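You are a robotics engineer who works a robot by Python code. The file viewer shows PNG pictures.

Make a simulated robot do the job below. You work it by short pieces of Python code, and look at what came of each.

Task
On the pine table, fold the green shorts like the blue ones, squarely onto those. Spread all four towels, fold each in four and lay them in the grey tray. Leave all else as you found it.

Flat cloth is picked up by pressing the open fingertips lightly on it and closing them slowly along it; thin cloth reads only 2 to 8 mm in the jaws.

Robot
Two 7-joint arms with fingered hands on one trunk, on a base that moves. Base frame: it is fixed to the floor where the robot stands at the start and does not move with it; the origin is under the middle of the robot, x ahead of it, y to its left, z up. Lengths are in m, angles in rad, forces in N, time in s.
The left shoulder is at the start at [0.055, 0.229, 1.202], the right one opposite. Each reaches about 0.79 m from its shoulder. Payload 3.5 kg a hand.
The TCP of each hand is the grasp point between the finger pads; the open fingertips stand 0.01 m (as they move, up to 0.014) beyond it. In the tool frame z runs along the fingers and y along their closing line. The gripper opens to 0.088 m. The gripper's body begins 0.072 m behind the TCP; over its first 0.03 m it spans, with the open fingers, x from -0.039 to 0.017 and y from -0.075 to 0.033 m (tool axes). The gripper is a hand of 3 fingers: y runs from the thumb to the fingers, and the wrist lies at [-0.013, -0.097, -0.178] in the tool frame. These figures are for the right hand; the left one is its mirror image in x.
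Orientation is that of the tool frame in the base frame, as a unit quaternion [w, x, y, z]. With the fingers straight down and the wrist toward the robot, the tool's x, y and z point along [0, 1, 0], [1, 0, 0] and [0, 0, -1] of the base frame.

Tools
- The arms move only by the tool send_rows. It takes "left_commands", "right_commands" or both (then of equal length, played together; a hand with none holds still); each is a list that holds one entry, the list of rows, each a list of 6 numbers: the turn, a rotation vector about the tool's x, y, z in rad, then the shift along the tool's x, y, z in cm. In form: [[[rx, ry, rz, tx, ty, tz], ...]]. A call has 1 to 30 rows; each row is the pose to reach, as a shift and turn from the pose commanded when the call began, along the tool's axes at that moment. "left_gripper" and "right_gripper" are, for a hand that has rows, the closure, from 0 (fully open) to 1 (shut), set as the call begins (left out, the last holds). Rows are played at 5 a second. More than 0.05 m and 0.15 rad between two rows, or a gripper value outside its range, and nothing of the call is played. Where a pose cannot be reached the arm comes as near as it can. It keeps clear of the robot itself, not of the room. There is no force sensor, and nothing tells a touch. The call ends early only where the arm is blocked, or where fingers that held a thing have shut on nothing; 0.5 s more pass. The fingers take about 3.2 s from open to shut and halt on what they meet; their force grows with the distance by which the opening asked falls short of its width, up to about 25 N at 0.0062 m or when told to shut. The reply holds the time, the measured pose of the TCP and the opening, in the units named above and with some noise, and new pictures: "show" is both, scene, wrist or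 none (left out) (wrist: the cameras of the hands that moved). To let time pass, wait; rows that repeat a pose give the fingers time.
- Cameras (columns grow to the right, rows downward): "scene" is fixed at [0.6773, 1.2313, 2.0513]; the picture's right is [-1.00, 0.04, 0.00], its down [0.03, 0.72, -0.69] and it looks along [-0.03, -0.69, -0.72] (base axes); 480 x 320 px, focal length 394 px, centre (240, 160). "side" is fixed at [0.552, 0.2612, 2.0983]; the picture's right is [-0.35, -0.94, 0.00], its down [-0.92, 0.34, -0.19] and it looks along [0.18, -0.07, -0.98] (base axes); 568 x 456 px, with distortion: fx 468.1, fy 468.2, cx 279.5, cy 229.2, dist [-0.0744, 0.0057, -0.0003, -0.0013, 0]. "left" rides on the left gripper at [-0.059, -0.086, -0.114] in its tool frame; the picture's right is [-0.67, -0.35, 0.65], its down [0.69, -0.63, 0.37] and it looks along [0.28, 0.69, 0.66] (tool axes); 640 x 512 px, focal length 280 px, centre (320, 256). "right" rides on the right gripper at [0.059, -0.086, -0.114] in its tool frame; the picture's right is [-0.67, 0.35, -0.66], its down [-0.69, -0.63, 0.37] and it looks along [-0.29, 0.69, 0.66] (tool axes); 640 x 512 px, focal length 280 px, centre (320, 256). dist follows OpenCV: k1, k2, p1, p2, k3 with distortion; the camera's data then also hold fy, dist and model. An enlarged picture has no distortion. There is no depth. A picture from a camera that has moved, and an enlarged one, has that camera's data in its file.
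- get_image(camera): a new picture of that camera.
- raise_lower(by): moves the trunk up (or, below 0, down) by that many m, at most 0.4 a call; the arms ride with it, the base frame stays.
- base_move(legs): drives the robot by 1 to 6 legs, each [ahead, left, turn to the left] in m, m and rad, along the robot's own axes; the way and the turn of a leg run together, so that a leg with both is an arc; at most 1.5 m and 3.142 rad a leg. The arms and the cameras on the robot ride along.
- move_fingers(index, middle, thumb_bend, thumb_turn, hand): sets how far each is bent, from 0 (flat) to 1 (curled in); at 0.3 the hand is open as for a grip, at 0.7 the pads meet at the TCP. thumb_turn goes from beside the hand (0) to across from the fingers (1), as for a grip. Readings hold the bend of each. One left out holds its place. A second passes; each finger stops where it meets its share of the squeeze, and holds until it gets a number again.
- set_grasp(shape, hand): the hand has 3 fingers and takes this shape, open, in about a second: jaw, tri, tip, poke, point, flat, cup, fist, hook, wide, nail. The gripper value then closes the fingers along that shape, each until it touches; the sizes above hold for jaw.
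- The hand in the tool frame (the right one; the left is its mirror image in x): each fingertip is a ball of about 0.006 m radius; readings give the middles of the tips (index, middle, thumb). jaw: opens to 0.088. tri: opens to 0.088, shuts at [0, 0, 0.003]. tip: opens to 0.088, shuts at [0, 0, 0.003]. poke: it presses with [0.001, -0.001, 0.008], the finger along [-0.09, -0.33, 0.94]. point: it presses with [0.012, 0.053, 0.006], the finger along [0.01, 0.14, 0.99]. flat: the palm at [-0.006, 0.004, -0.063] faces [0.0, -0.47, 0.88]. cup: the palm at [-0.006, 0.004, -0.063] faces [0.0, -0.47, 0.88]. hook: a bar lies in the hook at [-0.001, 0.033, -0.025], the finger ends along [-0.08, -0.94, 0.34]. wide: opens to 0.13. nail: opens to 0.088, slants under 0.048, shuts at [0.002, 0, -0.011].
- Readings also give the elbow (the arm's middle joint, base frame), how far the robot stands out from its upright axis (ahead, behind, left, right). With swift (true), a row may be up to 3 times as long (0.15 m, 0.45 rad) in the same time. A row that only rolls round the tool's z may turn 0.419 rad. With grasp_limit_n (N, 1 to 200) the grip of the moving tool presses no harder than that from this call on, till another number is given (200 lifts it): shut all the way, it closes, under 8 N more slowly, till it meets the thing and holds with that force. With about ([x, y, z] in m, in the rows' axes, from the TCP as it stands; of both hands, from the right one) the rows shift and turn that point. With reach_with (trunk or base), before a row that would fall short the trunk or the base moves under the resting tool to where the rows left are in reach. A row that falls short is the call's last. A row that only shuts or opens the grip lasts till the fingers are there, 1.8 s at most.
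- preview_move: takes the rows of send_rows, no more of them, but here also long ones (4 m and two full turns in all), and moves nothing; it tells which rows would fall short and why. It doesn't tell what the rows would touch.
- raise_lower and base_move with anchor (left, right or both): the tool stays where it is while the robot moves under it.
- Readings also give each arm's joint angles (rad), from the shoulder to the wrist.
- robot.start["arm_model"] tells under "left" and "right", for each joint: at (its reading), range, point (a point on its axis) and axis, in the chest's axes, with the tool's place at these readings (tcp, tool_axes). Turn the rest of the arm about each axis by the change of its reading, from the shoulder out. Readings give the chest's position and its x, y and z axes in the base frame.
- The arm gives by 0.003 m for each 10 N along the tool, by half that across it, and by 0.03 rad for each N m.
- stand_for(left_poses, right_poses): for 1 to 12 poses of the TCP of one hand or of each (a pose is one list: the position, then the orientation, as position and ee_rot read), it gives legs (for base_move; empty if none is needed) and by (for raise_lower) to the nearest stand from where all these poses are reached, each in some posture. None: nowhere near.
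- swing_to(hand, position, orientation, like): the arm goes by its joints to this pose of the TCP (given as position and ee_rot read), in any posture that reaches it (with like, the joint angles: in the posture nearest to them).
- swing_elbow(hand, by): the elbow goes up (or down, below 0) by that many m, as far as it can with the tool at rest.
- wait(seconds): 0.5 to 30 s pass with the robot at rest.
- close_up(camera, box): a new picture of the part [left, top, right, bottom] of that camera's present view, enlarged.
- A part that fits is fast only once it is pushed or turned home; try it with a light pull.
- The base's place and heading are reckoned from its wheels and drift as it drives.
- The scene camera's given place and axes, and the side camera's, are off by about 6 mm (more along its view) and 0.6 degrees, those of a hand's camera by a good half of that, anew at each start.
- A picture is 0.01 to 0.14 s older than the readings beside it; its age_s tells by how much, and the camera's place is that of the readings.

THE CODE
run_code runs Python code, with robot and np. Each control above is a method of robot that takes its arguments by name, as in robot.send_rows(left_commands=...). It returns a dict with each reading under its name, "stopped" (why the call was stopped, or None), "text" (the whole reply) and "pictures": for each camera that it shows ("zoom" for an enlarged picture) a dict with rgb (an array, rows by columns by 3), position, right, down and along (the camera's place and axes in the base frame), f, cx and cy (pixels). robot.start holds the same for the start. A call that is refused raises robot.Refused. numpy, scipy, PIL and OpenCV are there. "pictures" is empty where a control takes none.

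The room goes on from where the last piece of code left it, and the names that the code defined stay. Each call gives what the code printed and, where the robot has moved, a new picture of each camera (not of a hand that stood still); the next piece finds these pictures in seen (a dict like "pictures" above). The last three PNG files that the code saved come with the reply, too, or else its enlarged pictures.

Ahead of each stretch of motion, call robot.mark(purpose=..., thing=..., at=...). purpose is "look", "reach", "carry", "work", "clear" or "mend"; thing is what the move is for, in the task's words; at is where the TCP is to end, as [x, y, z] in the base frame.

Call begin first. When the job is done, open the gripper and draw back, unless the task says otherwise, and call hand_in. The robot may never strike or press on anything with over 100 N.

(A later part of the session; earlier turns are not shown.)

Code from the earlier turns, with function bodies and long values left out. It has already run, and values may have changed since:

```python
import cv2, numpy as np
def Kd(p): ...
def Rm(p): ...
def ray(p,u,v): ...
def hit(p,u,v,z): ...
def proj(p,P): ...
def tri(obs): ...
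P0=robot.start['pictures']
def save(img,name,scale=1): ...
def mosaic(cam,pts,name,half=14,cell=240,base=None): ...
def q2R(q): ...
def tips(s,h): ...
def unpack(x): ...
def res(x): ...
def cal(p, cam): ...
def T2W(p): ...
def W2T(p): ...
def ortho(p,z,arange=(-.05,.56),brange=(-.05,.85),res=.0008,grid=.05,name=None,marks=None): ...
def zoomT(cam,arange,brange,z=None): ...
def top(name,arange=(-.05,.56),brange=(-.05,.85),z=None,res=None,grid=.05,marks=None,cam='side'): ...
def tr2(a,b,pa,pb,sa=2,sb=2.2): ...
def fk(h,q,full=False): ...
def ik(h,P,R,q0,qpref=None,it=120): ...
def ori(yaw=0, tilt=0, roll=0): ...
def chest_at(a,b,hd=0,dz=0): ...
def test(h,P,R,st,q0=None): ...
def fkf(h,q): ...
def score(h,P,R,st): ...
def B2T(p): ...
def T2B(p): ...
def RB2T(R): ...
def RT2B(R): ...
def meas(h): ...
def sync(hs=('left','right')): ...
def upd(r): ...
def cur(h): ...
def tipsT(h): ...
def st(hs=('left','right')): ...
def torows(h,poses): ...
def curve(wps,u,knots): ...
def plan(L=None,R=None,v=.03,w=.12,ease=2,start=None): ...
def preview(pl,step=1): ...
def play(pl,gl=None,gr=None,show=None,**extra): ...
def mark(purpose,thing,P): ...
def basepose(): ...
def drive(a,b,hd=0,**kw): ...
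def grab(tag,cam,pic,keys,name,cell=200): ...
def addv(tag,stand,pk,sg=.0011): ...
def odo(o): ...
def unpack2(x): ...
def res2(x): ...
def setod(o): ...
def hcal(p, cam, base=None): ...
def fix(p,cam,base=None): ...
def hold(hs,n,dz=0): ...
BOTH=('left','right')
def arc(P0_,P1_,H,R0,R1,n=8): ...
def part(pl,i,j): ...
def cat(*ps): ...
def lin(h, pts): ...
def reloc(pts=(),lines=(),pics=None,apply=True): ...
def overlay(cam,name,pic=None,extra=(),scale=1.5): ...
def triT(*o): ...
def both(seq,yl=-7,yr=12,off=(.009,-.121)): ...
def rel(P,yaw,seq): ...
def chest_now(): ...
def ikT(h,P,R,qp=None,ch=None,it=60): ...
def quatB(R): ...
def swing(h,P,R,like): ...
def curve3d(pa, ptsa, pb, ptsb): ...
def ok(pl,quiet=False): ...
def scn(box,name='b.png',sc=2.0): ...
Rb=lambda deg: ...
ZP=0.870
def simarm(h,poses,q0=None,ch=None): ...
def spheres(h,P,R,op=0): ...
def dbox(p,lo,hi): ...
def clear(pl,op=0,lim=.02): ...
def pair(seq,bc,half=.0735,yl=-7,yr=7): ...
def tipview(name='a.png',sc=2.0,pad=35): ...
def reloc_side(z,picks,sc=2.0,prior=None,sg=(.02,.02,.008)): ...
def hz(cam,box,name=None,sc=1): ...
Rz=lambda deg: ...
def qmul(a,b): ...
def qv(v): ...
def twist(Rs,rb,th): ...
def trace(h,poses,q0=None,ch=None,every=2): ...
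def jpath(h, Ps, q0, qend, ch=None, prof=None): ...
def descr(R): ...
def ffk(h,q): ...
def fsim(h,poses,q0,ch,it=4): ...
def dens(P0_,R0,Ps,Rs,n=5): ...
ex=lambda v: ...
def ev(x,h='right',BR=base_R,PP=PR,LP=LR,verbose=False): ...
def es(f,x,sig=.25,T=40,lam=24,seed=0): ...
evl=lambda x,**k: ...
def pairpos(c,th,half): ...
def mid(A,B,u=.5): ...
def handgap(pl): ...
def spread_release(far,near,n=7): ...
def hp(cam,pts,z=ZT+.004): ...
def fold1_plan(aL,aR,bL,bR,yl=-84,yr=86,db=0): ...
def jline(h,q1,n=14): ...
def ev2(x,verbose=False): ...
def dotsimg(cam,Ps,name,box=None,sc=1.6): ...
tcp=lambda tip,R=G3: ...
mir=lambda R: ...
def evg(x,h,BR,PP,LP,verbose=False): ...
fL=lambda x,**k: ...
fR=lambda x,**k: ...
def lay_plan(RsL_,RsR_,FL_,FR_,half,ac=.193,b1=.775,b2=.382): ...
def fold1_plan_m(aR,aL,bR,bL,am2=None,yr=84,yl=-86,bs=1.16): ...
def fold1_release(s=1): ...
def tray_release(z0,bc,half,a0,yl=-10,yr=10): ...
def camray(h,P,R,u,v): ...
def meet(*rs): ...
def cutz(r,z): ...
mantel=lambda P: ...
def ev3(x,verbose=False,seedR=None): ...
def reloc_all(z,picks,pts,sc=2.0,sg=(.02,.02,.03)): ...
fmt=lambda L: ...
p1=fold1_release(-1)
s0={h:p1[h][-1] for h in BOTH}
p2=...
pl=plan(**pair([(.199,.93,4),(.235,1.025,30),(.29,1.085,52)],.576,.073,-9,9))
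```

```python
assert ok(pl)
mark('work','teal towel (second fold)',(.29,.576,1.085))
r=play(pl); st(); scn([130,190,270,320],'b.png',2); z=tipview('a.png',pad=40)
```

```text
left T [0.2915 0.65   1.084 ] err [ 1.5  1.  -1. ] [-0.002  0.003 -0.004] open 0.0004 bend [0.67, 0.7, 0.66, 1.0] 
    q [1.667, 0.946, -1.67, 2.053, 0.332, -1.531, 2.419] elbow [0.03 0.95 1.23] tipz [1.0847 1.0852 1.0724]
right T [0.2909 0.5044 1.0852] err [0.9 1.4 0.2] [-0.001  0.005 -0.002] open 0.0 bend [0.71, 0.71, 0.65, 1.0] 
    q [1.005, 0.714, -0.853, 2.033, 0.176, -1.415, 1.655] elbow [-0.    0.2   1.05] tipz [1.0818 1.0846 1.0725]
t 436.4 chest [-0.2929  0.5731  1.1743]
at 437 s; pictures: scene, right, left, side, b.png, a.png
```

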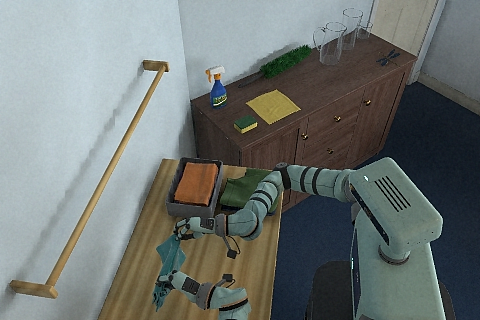

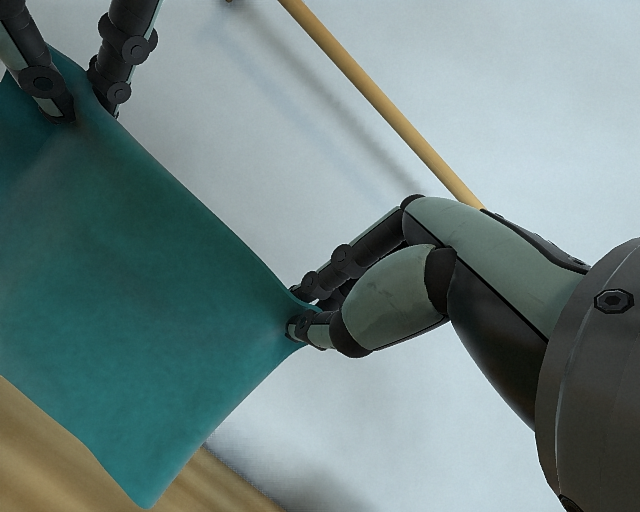

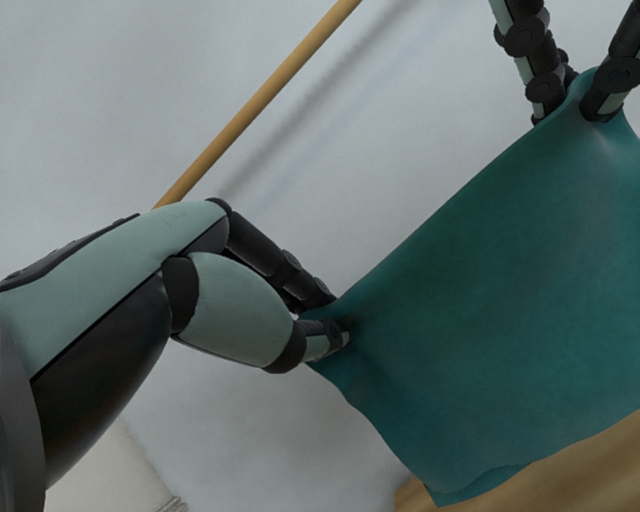

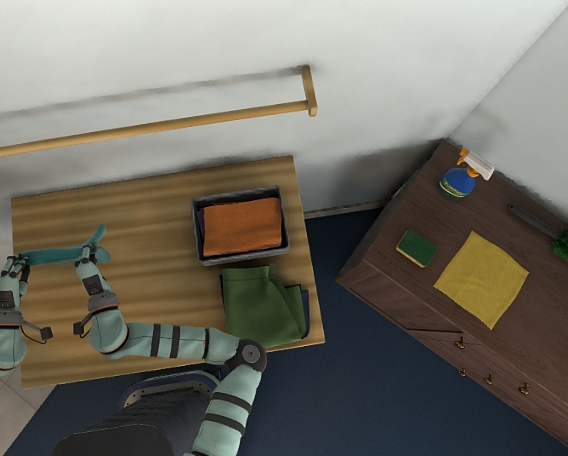

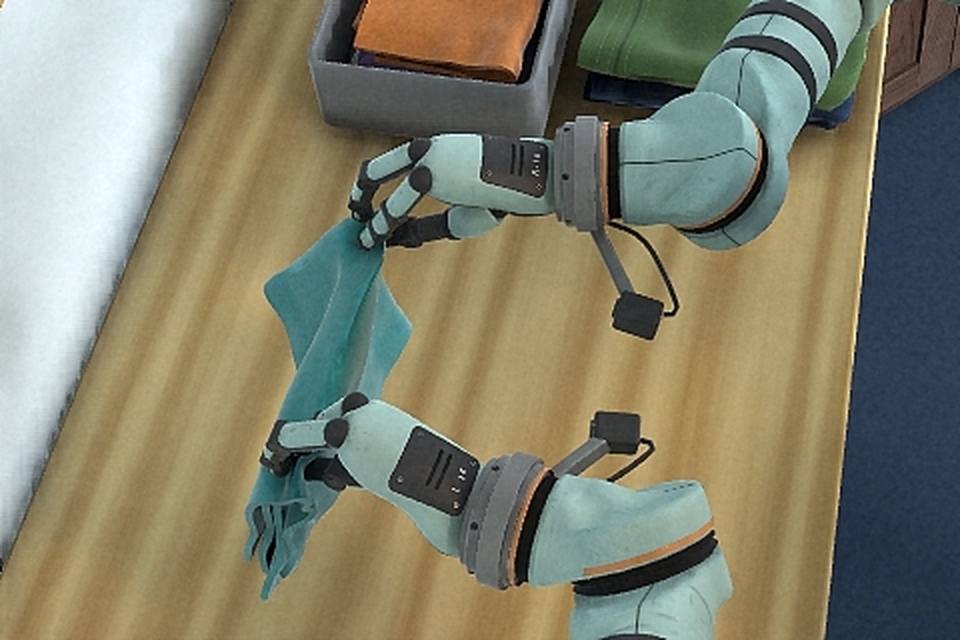

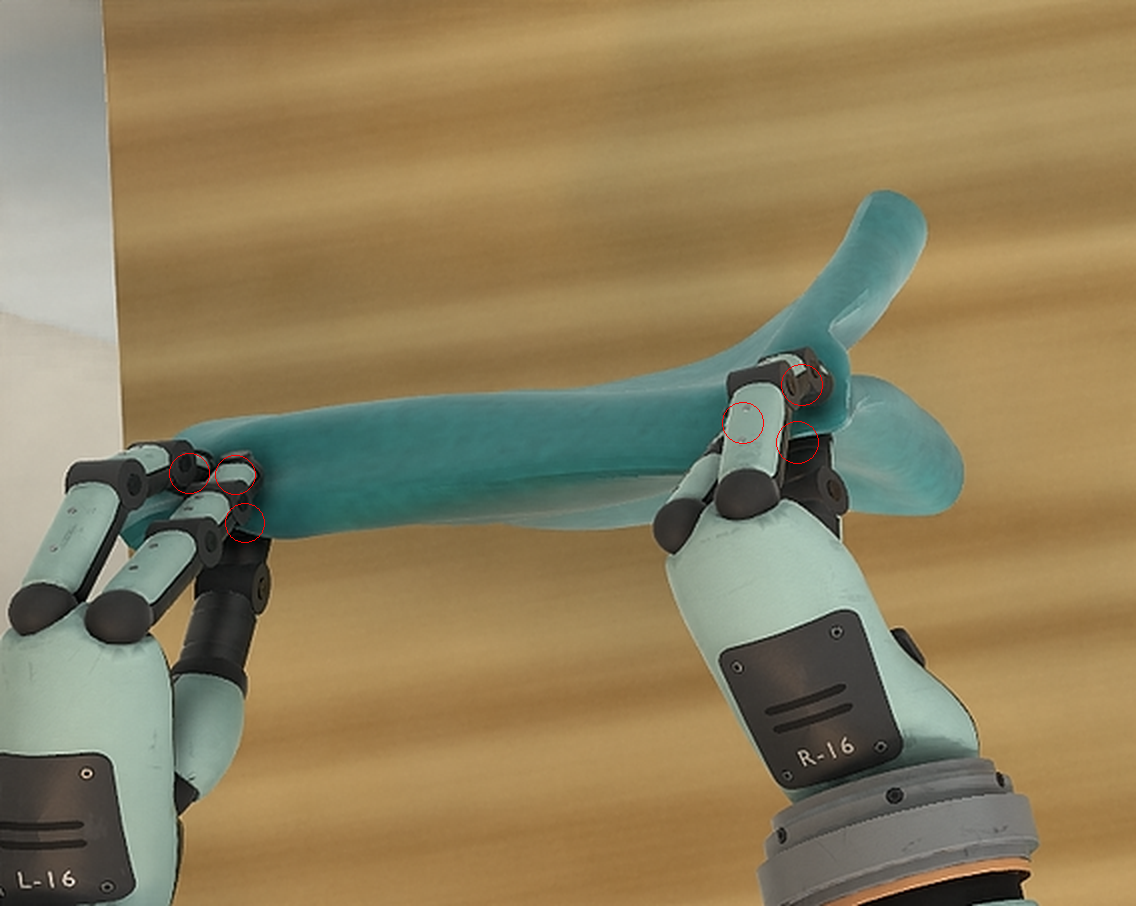

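```python
mark('carry','teal towel',(.30,.166,1.085))
drive(-.29,.162); st()
z=tipview('a.png',pad=40); zs=scn([140,120,260,230],'b.png',2)
```

```text
base [-0.2867  0.1589  0.0084]
left T [0.3008 0.2438 1.0836] err [0. 0. 0.] [0. 0. 0.] open 0.0004 bend [0.67, 0.7, 0.66, 1.0] 
    q [1.665, 0.946, -1.67, 2.053, 0.332, -1.532, 2.419] elbow [0.03 0.54 1.23] tipz [1.0843 1.0848 1.072 ]
right T [0.3015 0.098  1.0852] err [0. 0. 0.] [0. 0. 0.] open 0.0 bend [0.71, 0.71, 0.65, 1.0] 
    q [1.005, 0.714, -0.855, 2.033, 0.176, -1.415, 1.655] elbow [ 0.01 -0.21  1.05] tipz [1.0817 1.0846 1.0725]
t 439.5 chest [-0.2828  0.1627  1.1743]
at 440 s; pictures: scene, right, left, side, a.png, b.png
```

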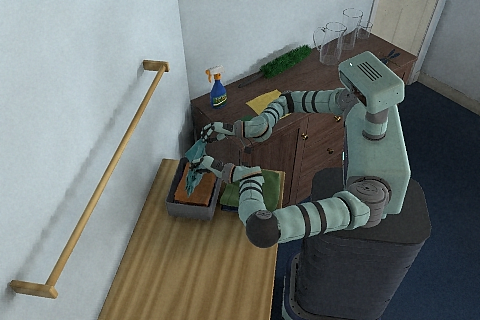

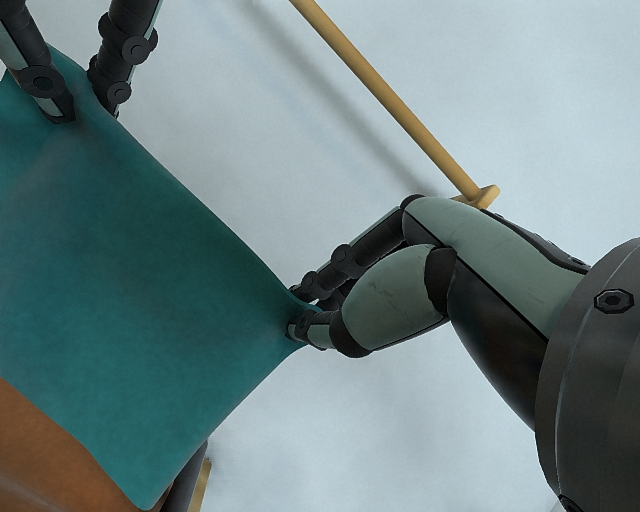

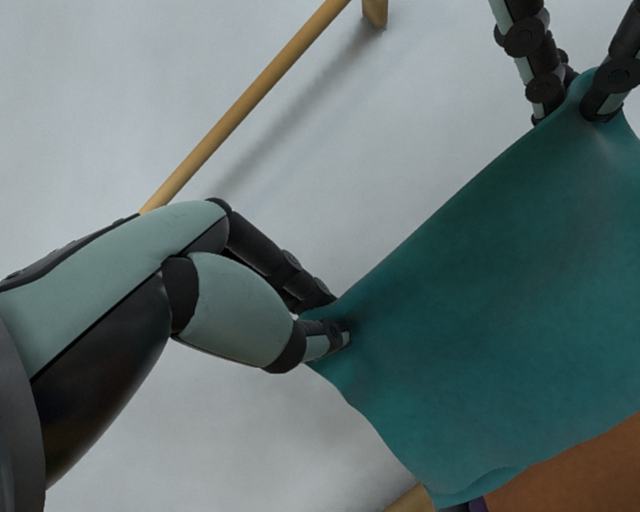

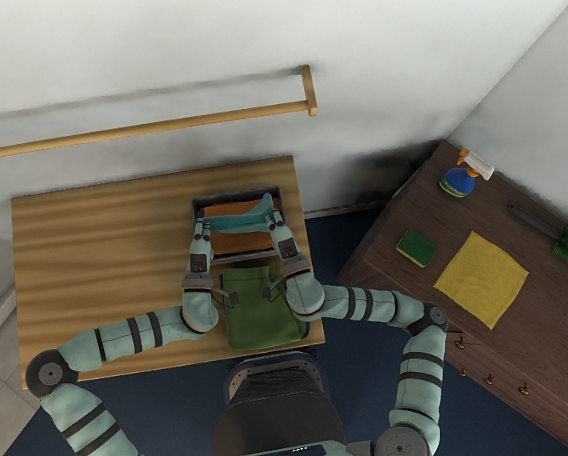

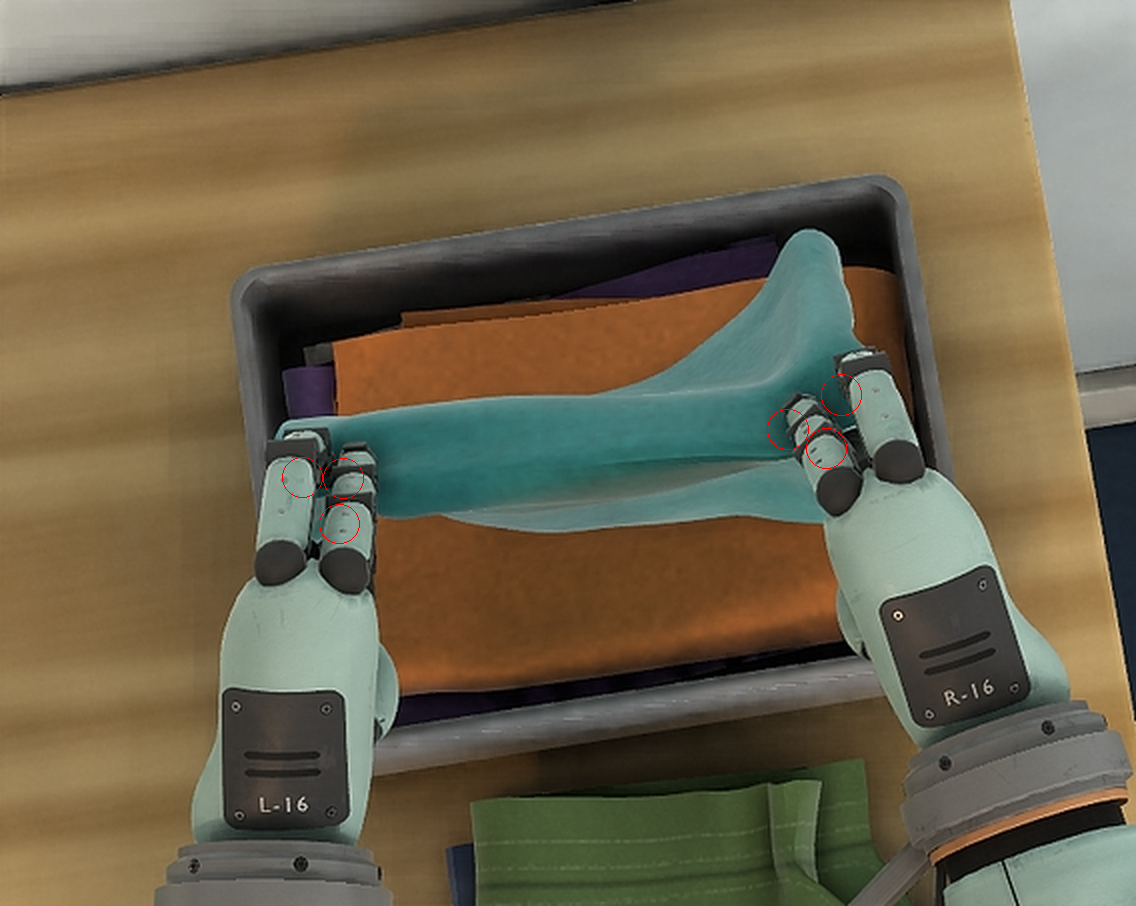

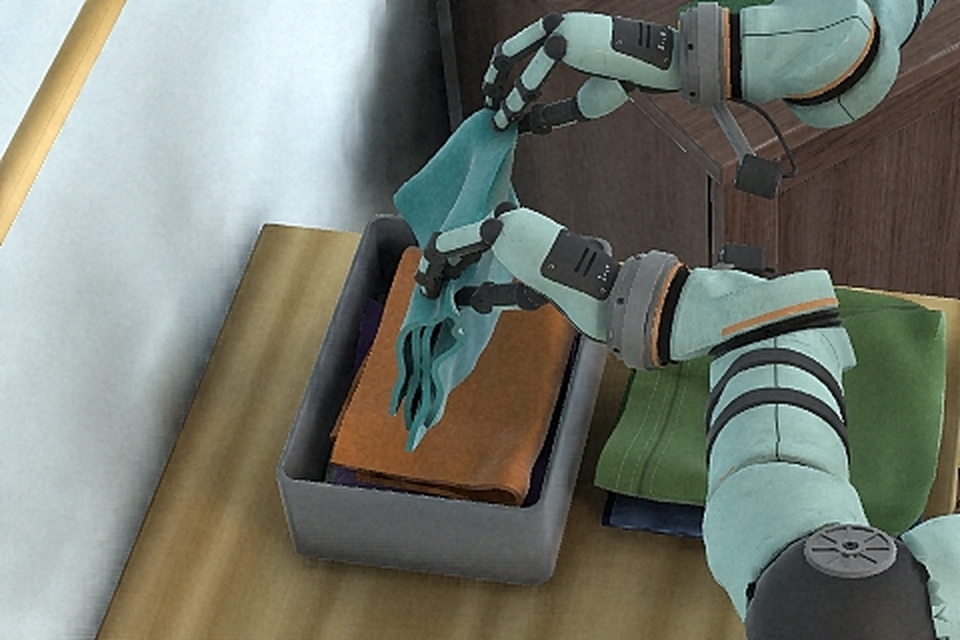

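```python
reloc_side(z,{('left',1):(309,452),('left',0):(355,462),('right',0):(803,409),('right',1):(856,370)})
print('orange far-left corner',triT((z,333/2,343/2),(zs,333/2,438/2)),'inner',triT((z,401/2,313/2),(zs,331/2,421/2)))
st()
BC=.167
pl=plan(**pair([(.38,1.088,58),(.425,1.084,62),(.452,1.068,62),(.453,1.016,56),(.43,1.0,50)],BC,.073,-9,9))
simarm('right',pl['right']); simarm('left',pl['left']); print(handgap(pl)); clear(pl)
assert ok(pl)
mark('carry','teal towel',(.43,BC,1.0))
r=play(pl); st(); z=tipview('a.png',pad=40); zs=scn([130,130,250,240],'b.png',2)
```

```text
odo [ 0.0034 -0.0181 -0.0686] -> [ 0.0081 -0.0237 -0.0675] [ 1.5  0.9  0.1 -1.3 -0.9 -0.4 -0.8  0.8  0.2 -0.3  0.1]
orange far-left corner (array([0.384 , 0.2536, 0.9498]), [0.001, 0.001]) inner (array([0.3937, 0.2308, 0.937 ]), [0.0005, 0.0005])
left T [0.3068 0.2394 1.0836] err [0. 0. 0.] [0. 0. 0.] open 0.0004 bend [0.67, 0.7, 0.66, 1.0] 
    q [1.665, 0.946, -1.67, 2.053, 0.332, -1.532, 2.419] elbow [0.04 0.54 1.23] tipz [1.0843 1.0848 1.072 ]
right T [0.3076 0.0936 1.0852] err [0. 0. 0.] [0. 0. 0.] open 0.0 bend [0.71, 0.71, 0.65, 1.0] 
    q [1.005, 0.714, -0.855, 2.033, 0.176, -1.415, 1.655] elbow [ 0.02 -0.22  1.05] tipz [1.0817 1.0846 1.0725]
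t 439.5 chest [-0.2768  0.1577  1.1743]
right sim q [ 1.12  0.56 -1.    1.36 -0.14 -0.9   1.77] elbow [ 0.04 -0.16  1.06] min elbow z 1.05 limit margin 0.53 err 0.0
left sim q [ 1.59  0.67 -1.8   1.37  0.04 -1.05  2.49] elbow [0.07 0.47 1.18] min elbow z 1.17 limit margin 0.42 err 0.0
0.03
left {}
right {}
left T [0.4297 0.2376 0.9991] err [-0.3 -2.4 -0.9] [ 0.002  0.004 -0.   ] open 0.0 bend [0.68, 0.7, 0.66, 1.0] 
    q [1.587, 0.679, -1.782, 1.391, 0.045, -1.068, 2.475] elbow [0.07 0.47 1.18] tipz [0.9996 1.0008 0.9877]
right T [0.4304 0.0919 0.9994] err [ 0.4 -2.1 -0.6] [ 0.007 -0.001 -0.001] open 0.0 bend [0.71, 0.71, 0.65, 1.0] 
    q [1.11, 0.564, -0.995, 1.379, -0.141, -0.915, 1.77] elbow [ 0.04 -0.17  1.05] tipz [0.9969 0.9986 0.9869]
t 442.6 chest [-0.2758  0.1547  1.1744]
at 443 s; pictures: scene, right, left, side, a.png, b.png
```

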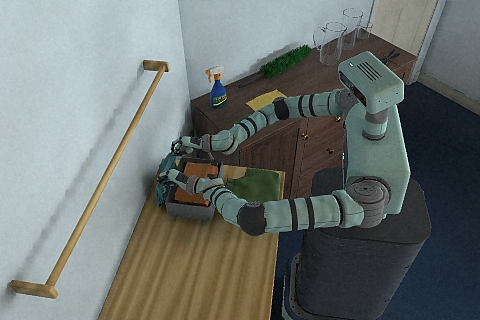

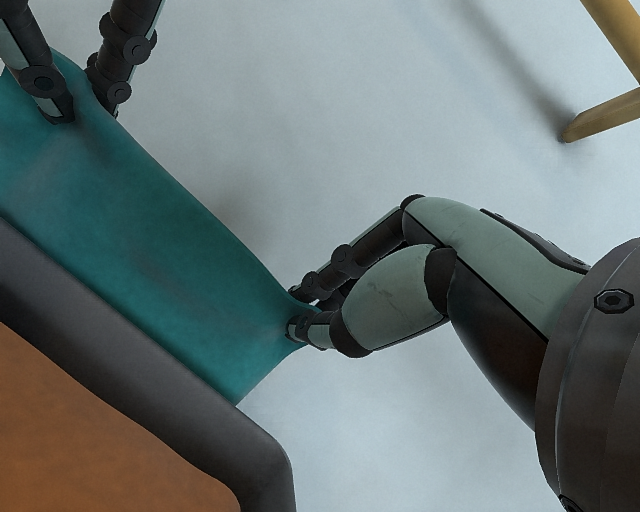

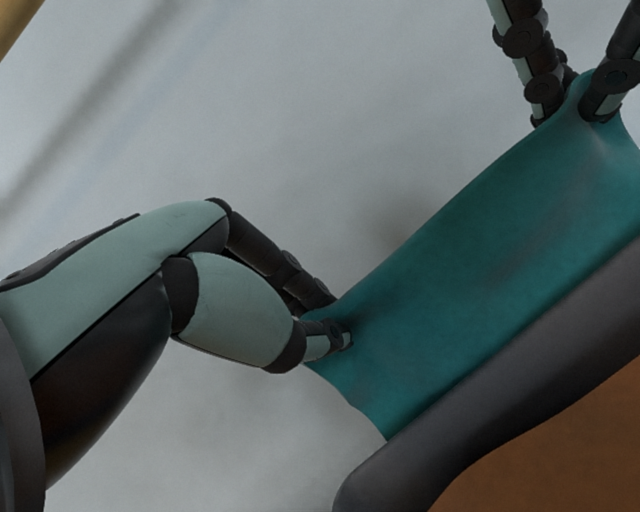

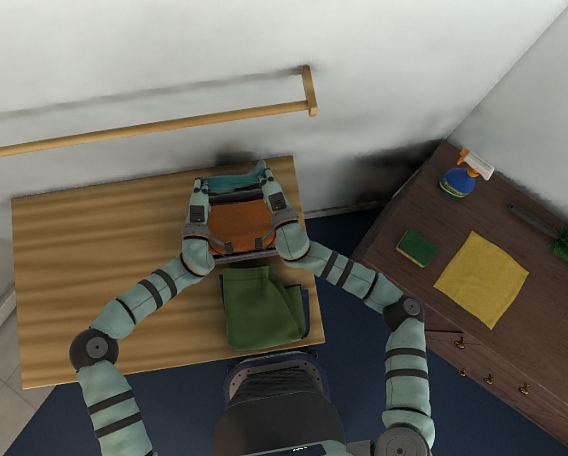

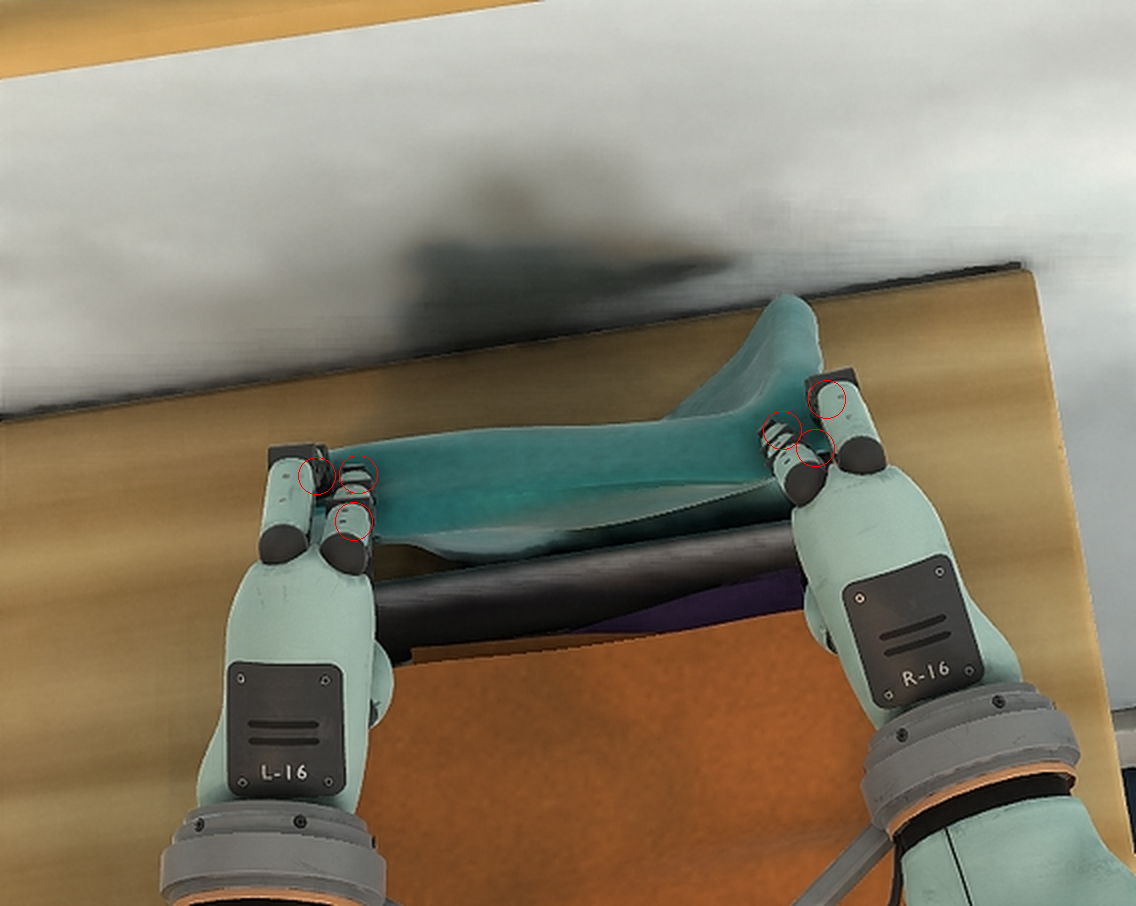

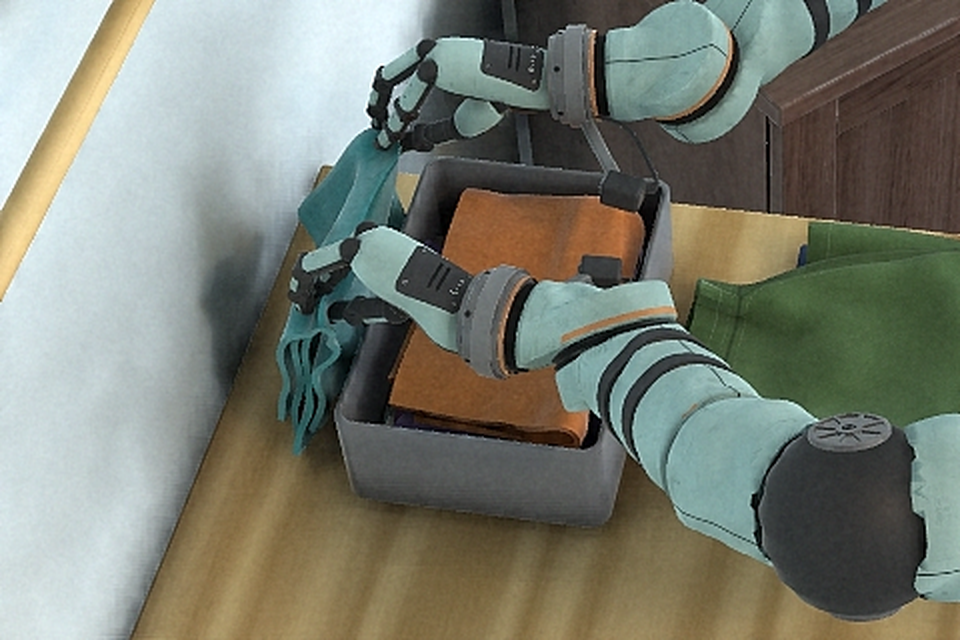

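```python
A0,Z0,BC=.297,.976,.168
pl=plan(**pair([(.392,1.01,42),(.348,1.014,25),(.316,1.002,6),(A0,Z0,-8)],BC,.073,-10,10),v=.02)
simarm('right',pl['right']); simarm('left',pl['left']); print(handgap(pl)); clear(pl)
assert ok(pl)
mark('carry','teal towel',(A0,BC,Z0))
r=play(pl); st(); top('a.png',(.2,.47),(.0,.34),z=.965); scn([150,135,250,225],'b.png',2)
```

```text
right sim q [ 1.34  0.63 -0.98  1.49  1.46 -1.7   1.41] elbow [ 0.07 -0.16  1.12] min elbow z 1.06 limit margin 0.81 err 0.0
left sim q [ 2.02  0.72 -2.06  1.52  1.79 -0.82  1.31] elbow [0.06 0.45 1.3 ] min elbow z 1.18 limit margin 0.49 err 0.0
0.01
left {}
right {}
left T [0.2974 0.2375 0.9768] err [ 0.4 -3.5  0.8] [-0.003 -0.004 -0.002] open 0.0 bend [0.7, 0.71, 0.68, 1.0] 
    q [2.025, 0.719, -2.039, 1.529, 1.777, -0.833, 1.328] elbow [0.05 0.45 1.3 ] tipz [0.9743 0.974  0.9751]
right T [0.2968 0.0929 0.9755] err [-0.2 -2.1 -0.5] [ 0.004 -0.003 -0.   ] open 0.0 bend [0.71, 0.72, 0.65, 1.0] 
    q [1.349, 0.654, -0.997, 1.52, 1.473, -1.688, 1.426] elbow [ 0.07 -0.17  1.13] tipz [0.9741 0.9722 0.9745]
t 447.4 chest [-0.2755  0.1547  1.1742]
at 448 s; pictures: scene, right, left, side, a.png, b.png
```

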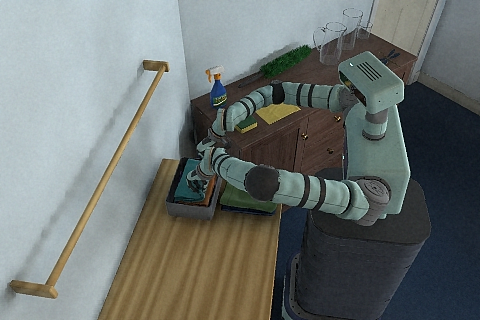

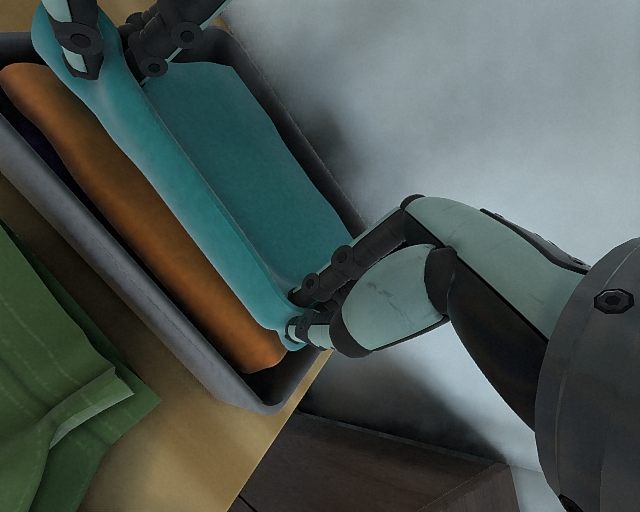

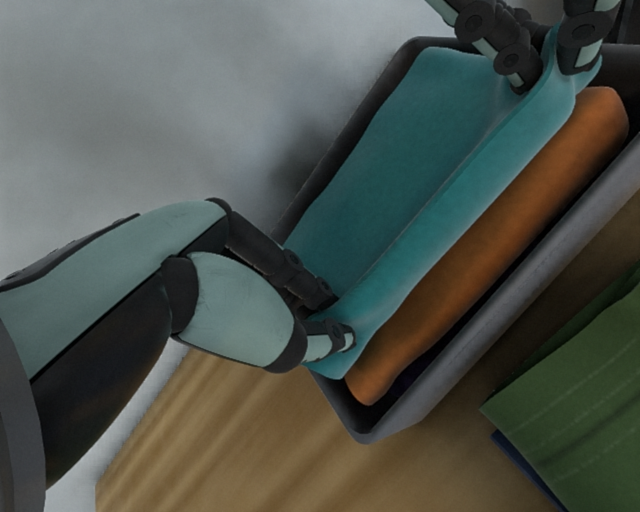

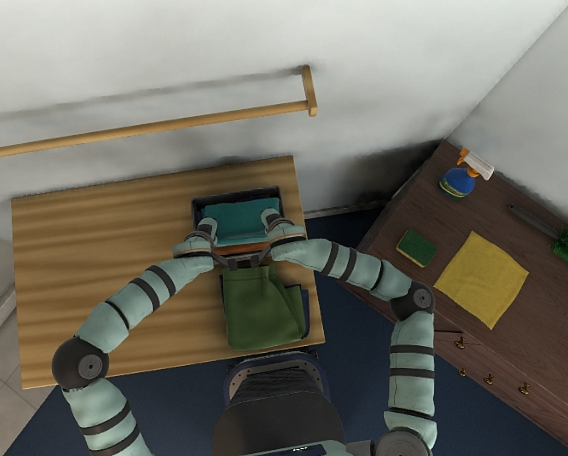

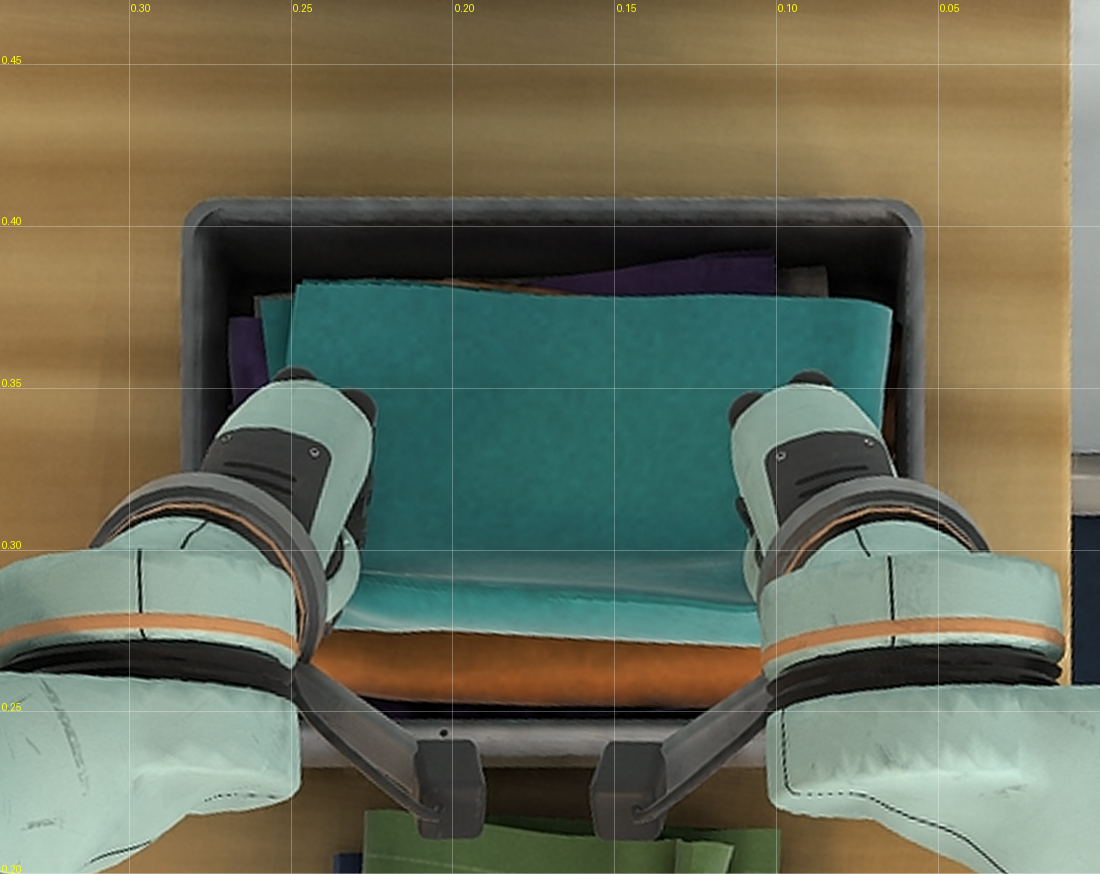

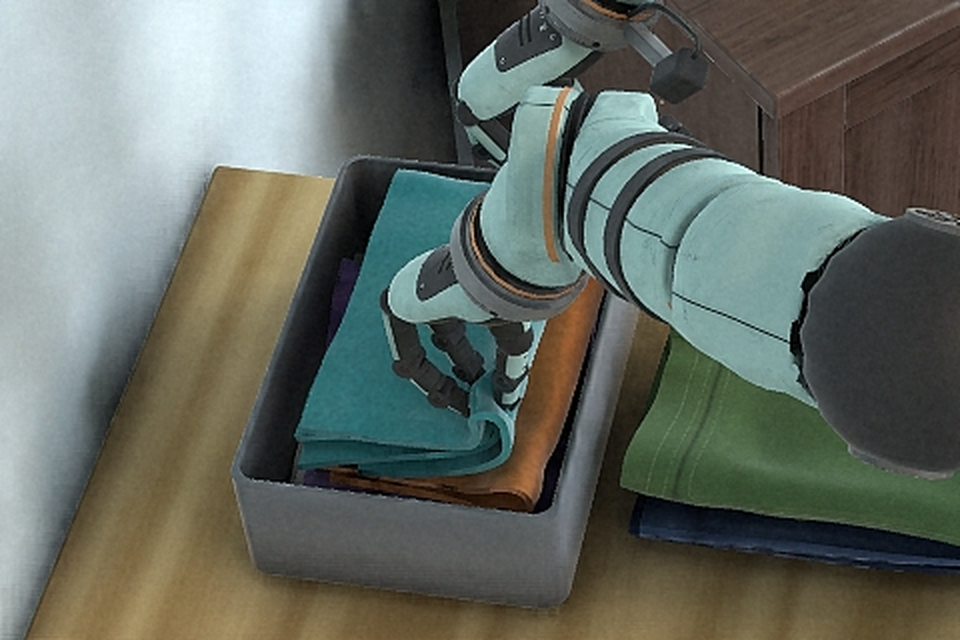

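```python
pl=tray_release(Z0,BC,.073,A0); s0={h:pl[h][-1] for h in BOTH}
p2=plan(L=[((.26,.30,1.10),ori(-14,10)),((.17,.41,1.13),ori(-22,10))],R=[((.26,.035,1.10),ori(12,10)),((.17,-.07,1.13),ori(22,10))],start=s0,ease=1)
full=cat(pl,p2); print(handgap(full)); simarm('left',full['left']); simarm('right',full['right']); clear(full,op=.017)
assert ok(full)
mark('clear','teal towel',(.17,.17,1.13))
r=play(pl,gl=.55,gr=.55)
r=play(p2,gl=0,gr=0); st()
top('a.png',(-.03,.47),(-.03,.36),z=.94); scn([150,135,300,235],'b.png',2.2)
```

```text
0.009
left sim q [ 2.45  1.73 -2.18  2.25  1.69 -0.81  0.89] elbow [-0.16  0.65  1.32] min elbow z 1.3 limit margin 0.27 err 0.0
right sim q [ 1.05  1.52 -0.49  2.27  1.75 -1.39  1.13] elbow [-0.1  -0.36  1.21] min elbow z 1.13 limit margin 0.24 err 0.0
left {}
right {}
left T [0.1703 0.4071 1.13  ] err [ 0.3 -2.9  0. ] [-0.003  0.001  0.003] open 0.0808 bend [0.31, 0.3, 0.35, 0.97] 
    q [2.429, 1.723, -2.145, 2.25, 1.681, -0.826, 0.913] elbow [-0.16  0.66  1.32] tipz [1.135  1.1351 1.12  ]
right T [ 0.1705 -0.0725  1.1291] err [ 0.5 -2.5 -0.9] [0.006 0.002 0.001] open 0.0829 bend [0.3, 0.3, 0.34, 0.98] 
    q [1.04, 1.543, -0.496, 2.265, 1.752, -1.354, 1.108] elbow [-0.1  -0.36  1.22] tipz [1.1359 1.1346 1.1197]
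t 452.1 chest [-0.2781  0.1549  1.1744]
at 453 s; pictures: scene, right, left, side, a.png, b.png
```

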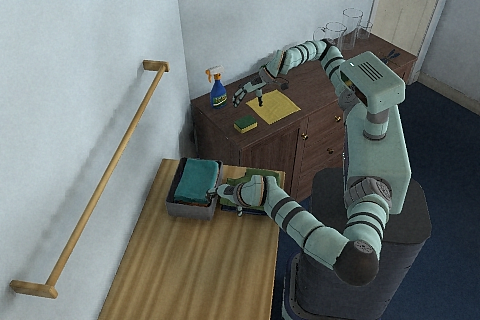

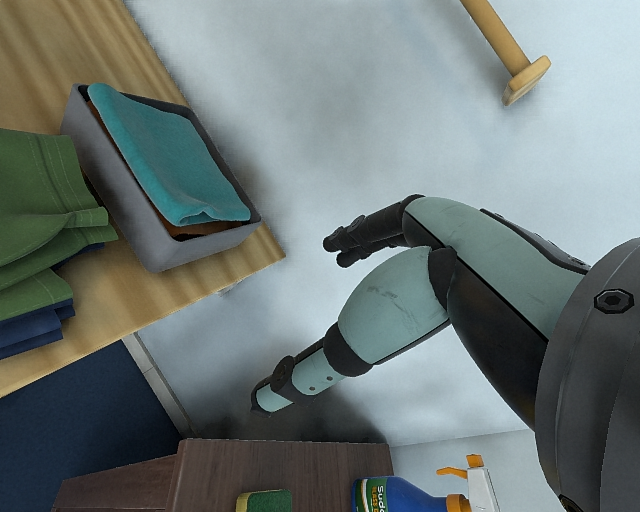

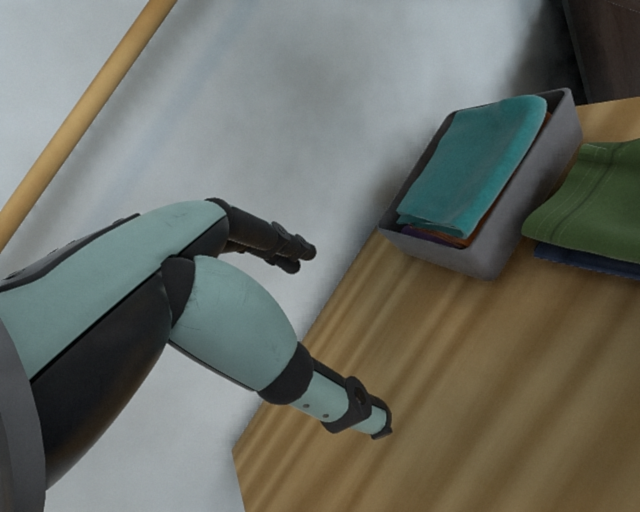

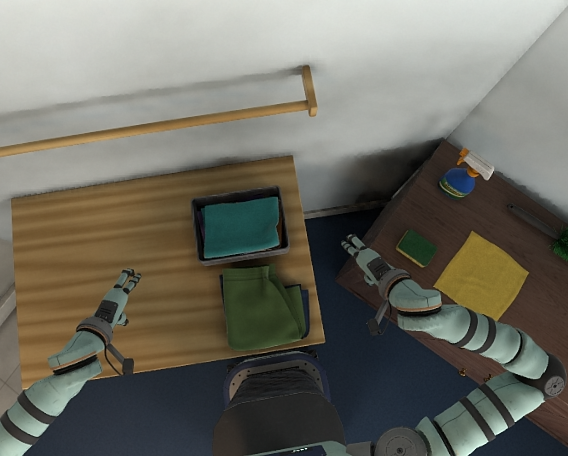

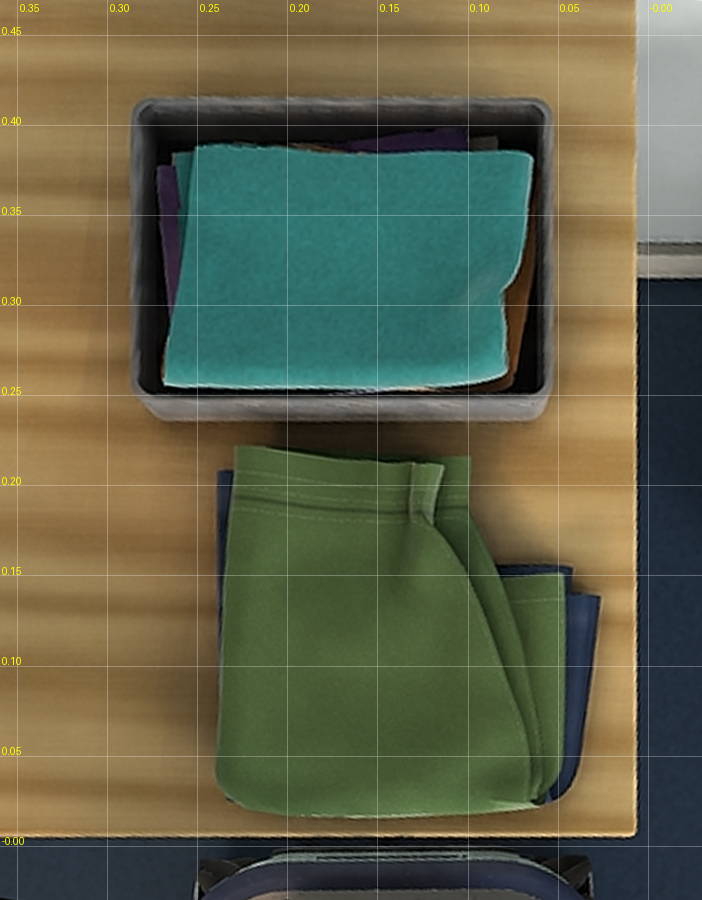

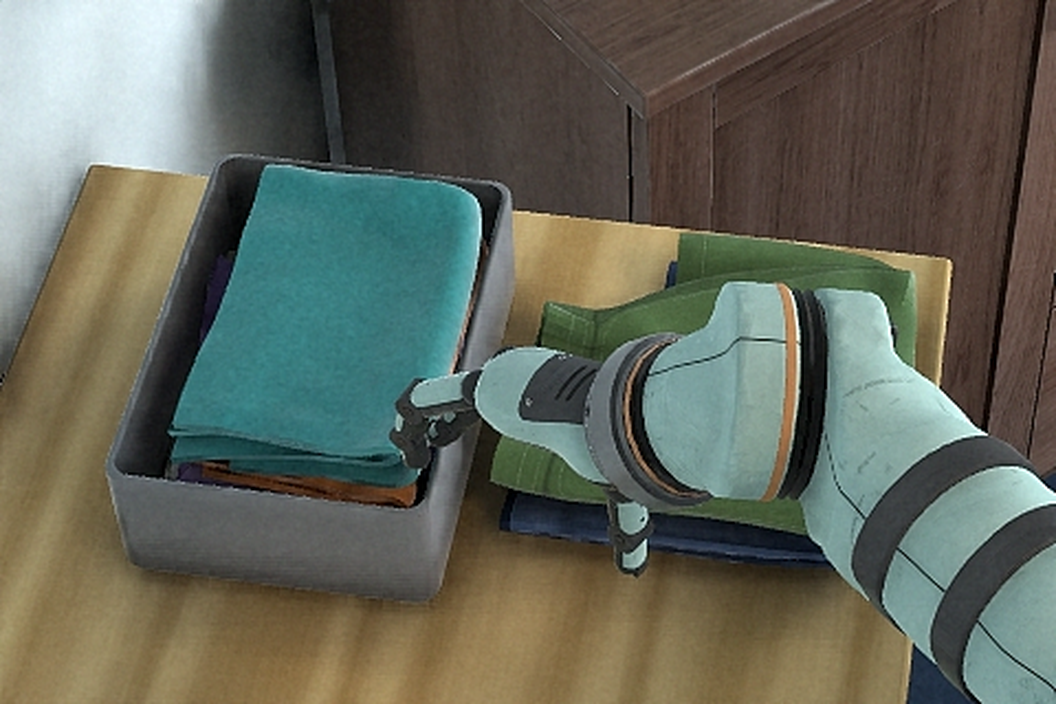

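```python
now={c:robot.get_image(camera=c)['pictures'][c] for c in ('side','scene')}
a=np.hstack([P0['side']['rgb'],now['side']['rgb']]); b=np.hstack([P0['scene']['rgb'],now['scene']['rgb']])
W_=max(a.shape[1],b.shape[1]); pad=lambda x: np.pad(x,((0,0),(0,W_-x.shape[1]),(0,0)))
save(np.vstack([pad(a),pad(b)]),'a.png',1.3)
zr=hz('right',[0,70,280,370],'b.png',1.6); zl=hz('left',[370,70,640,300],'c.png',1.6)
```

```text
at 457 s; pictures: a.png, b.png, c.png
```

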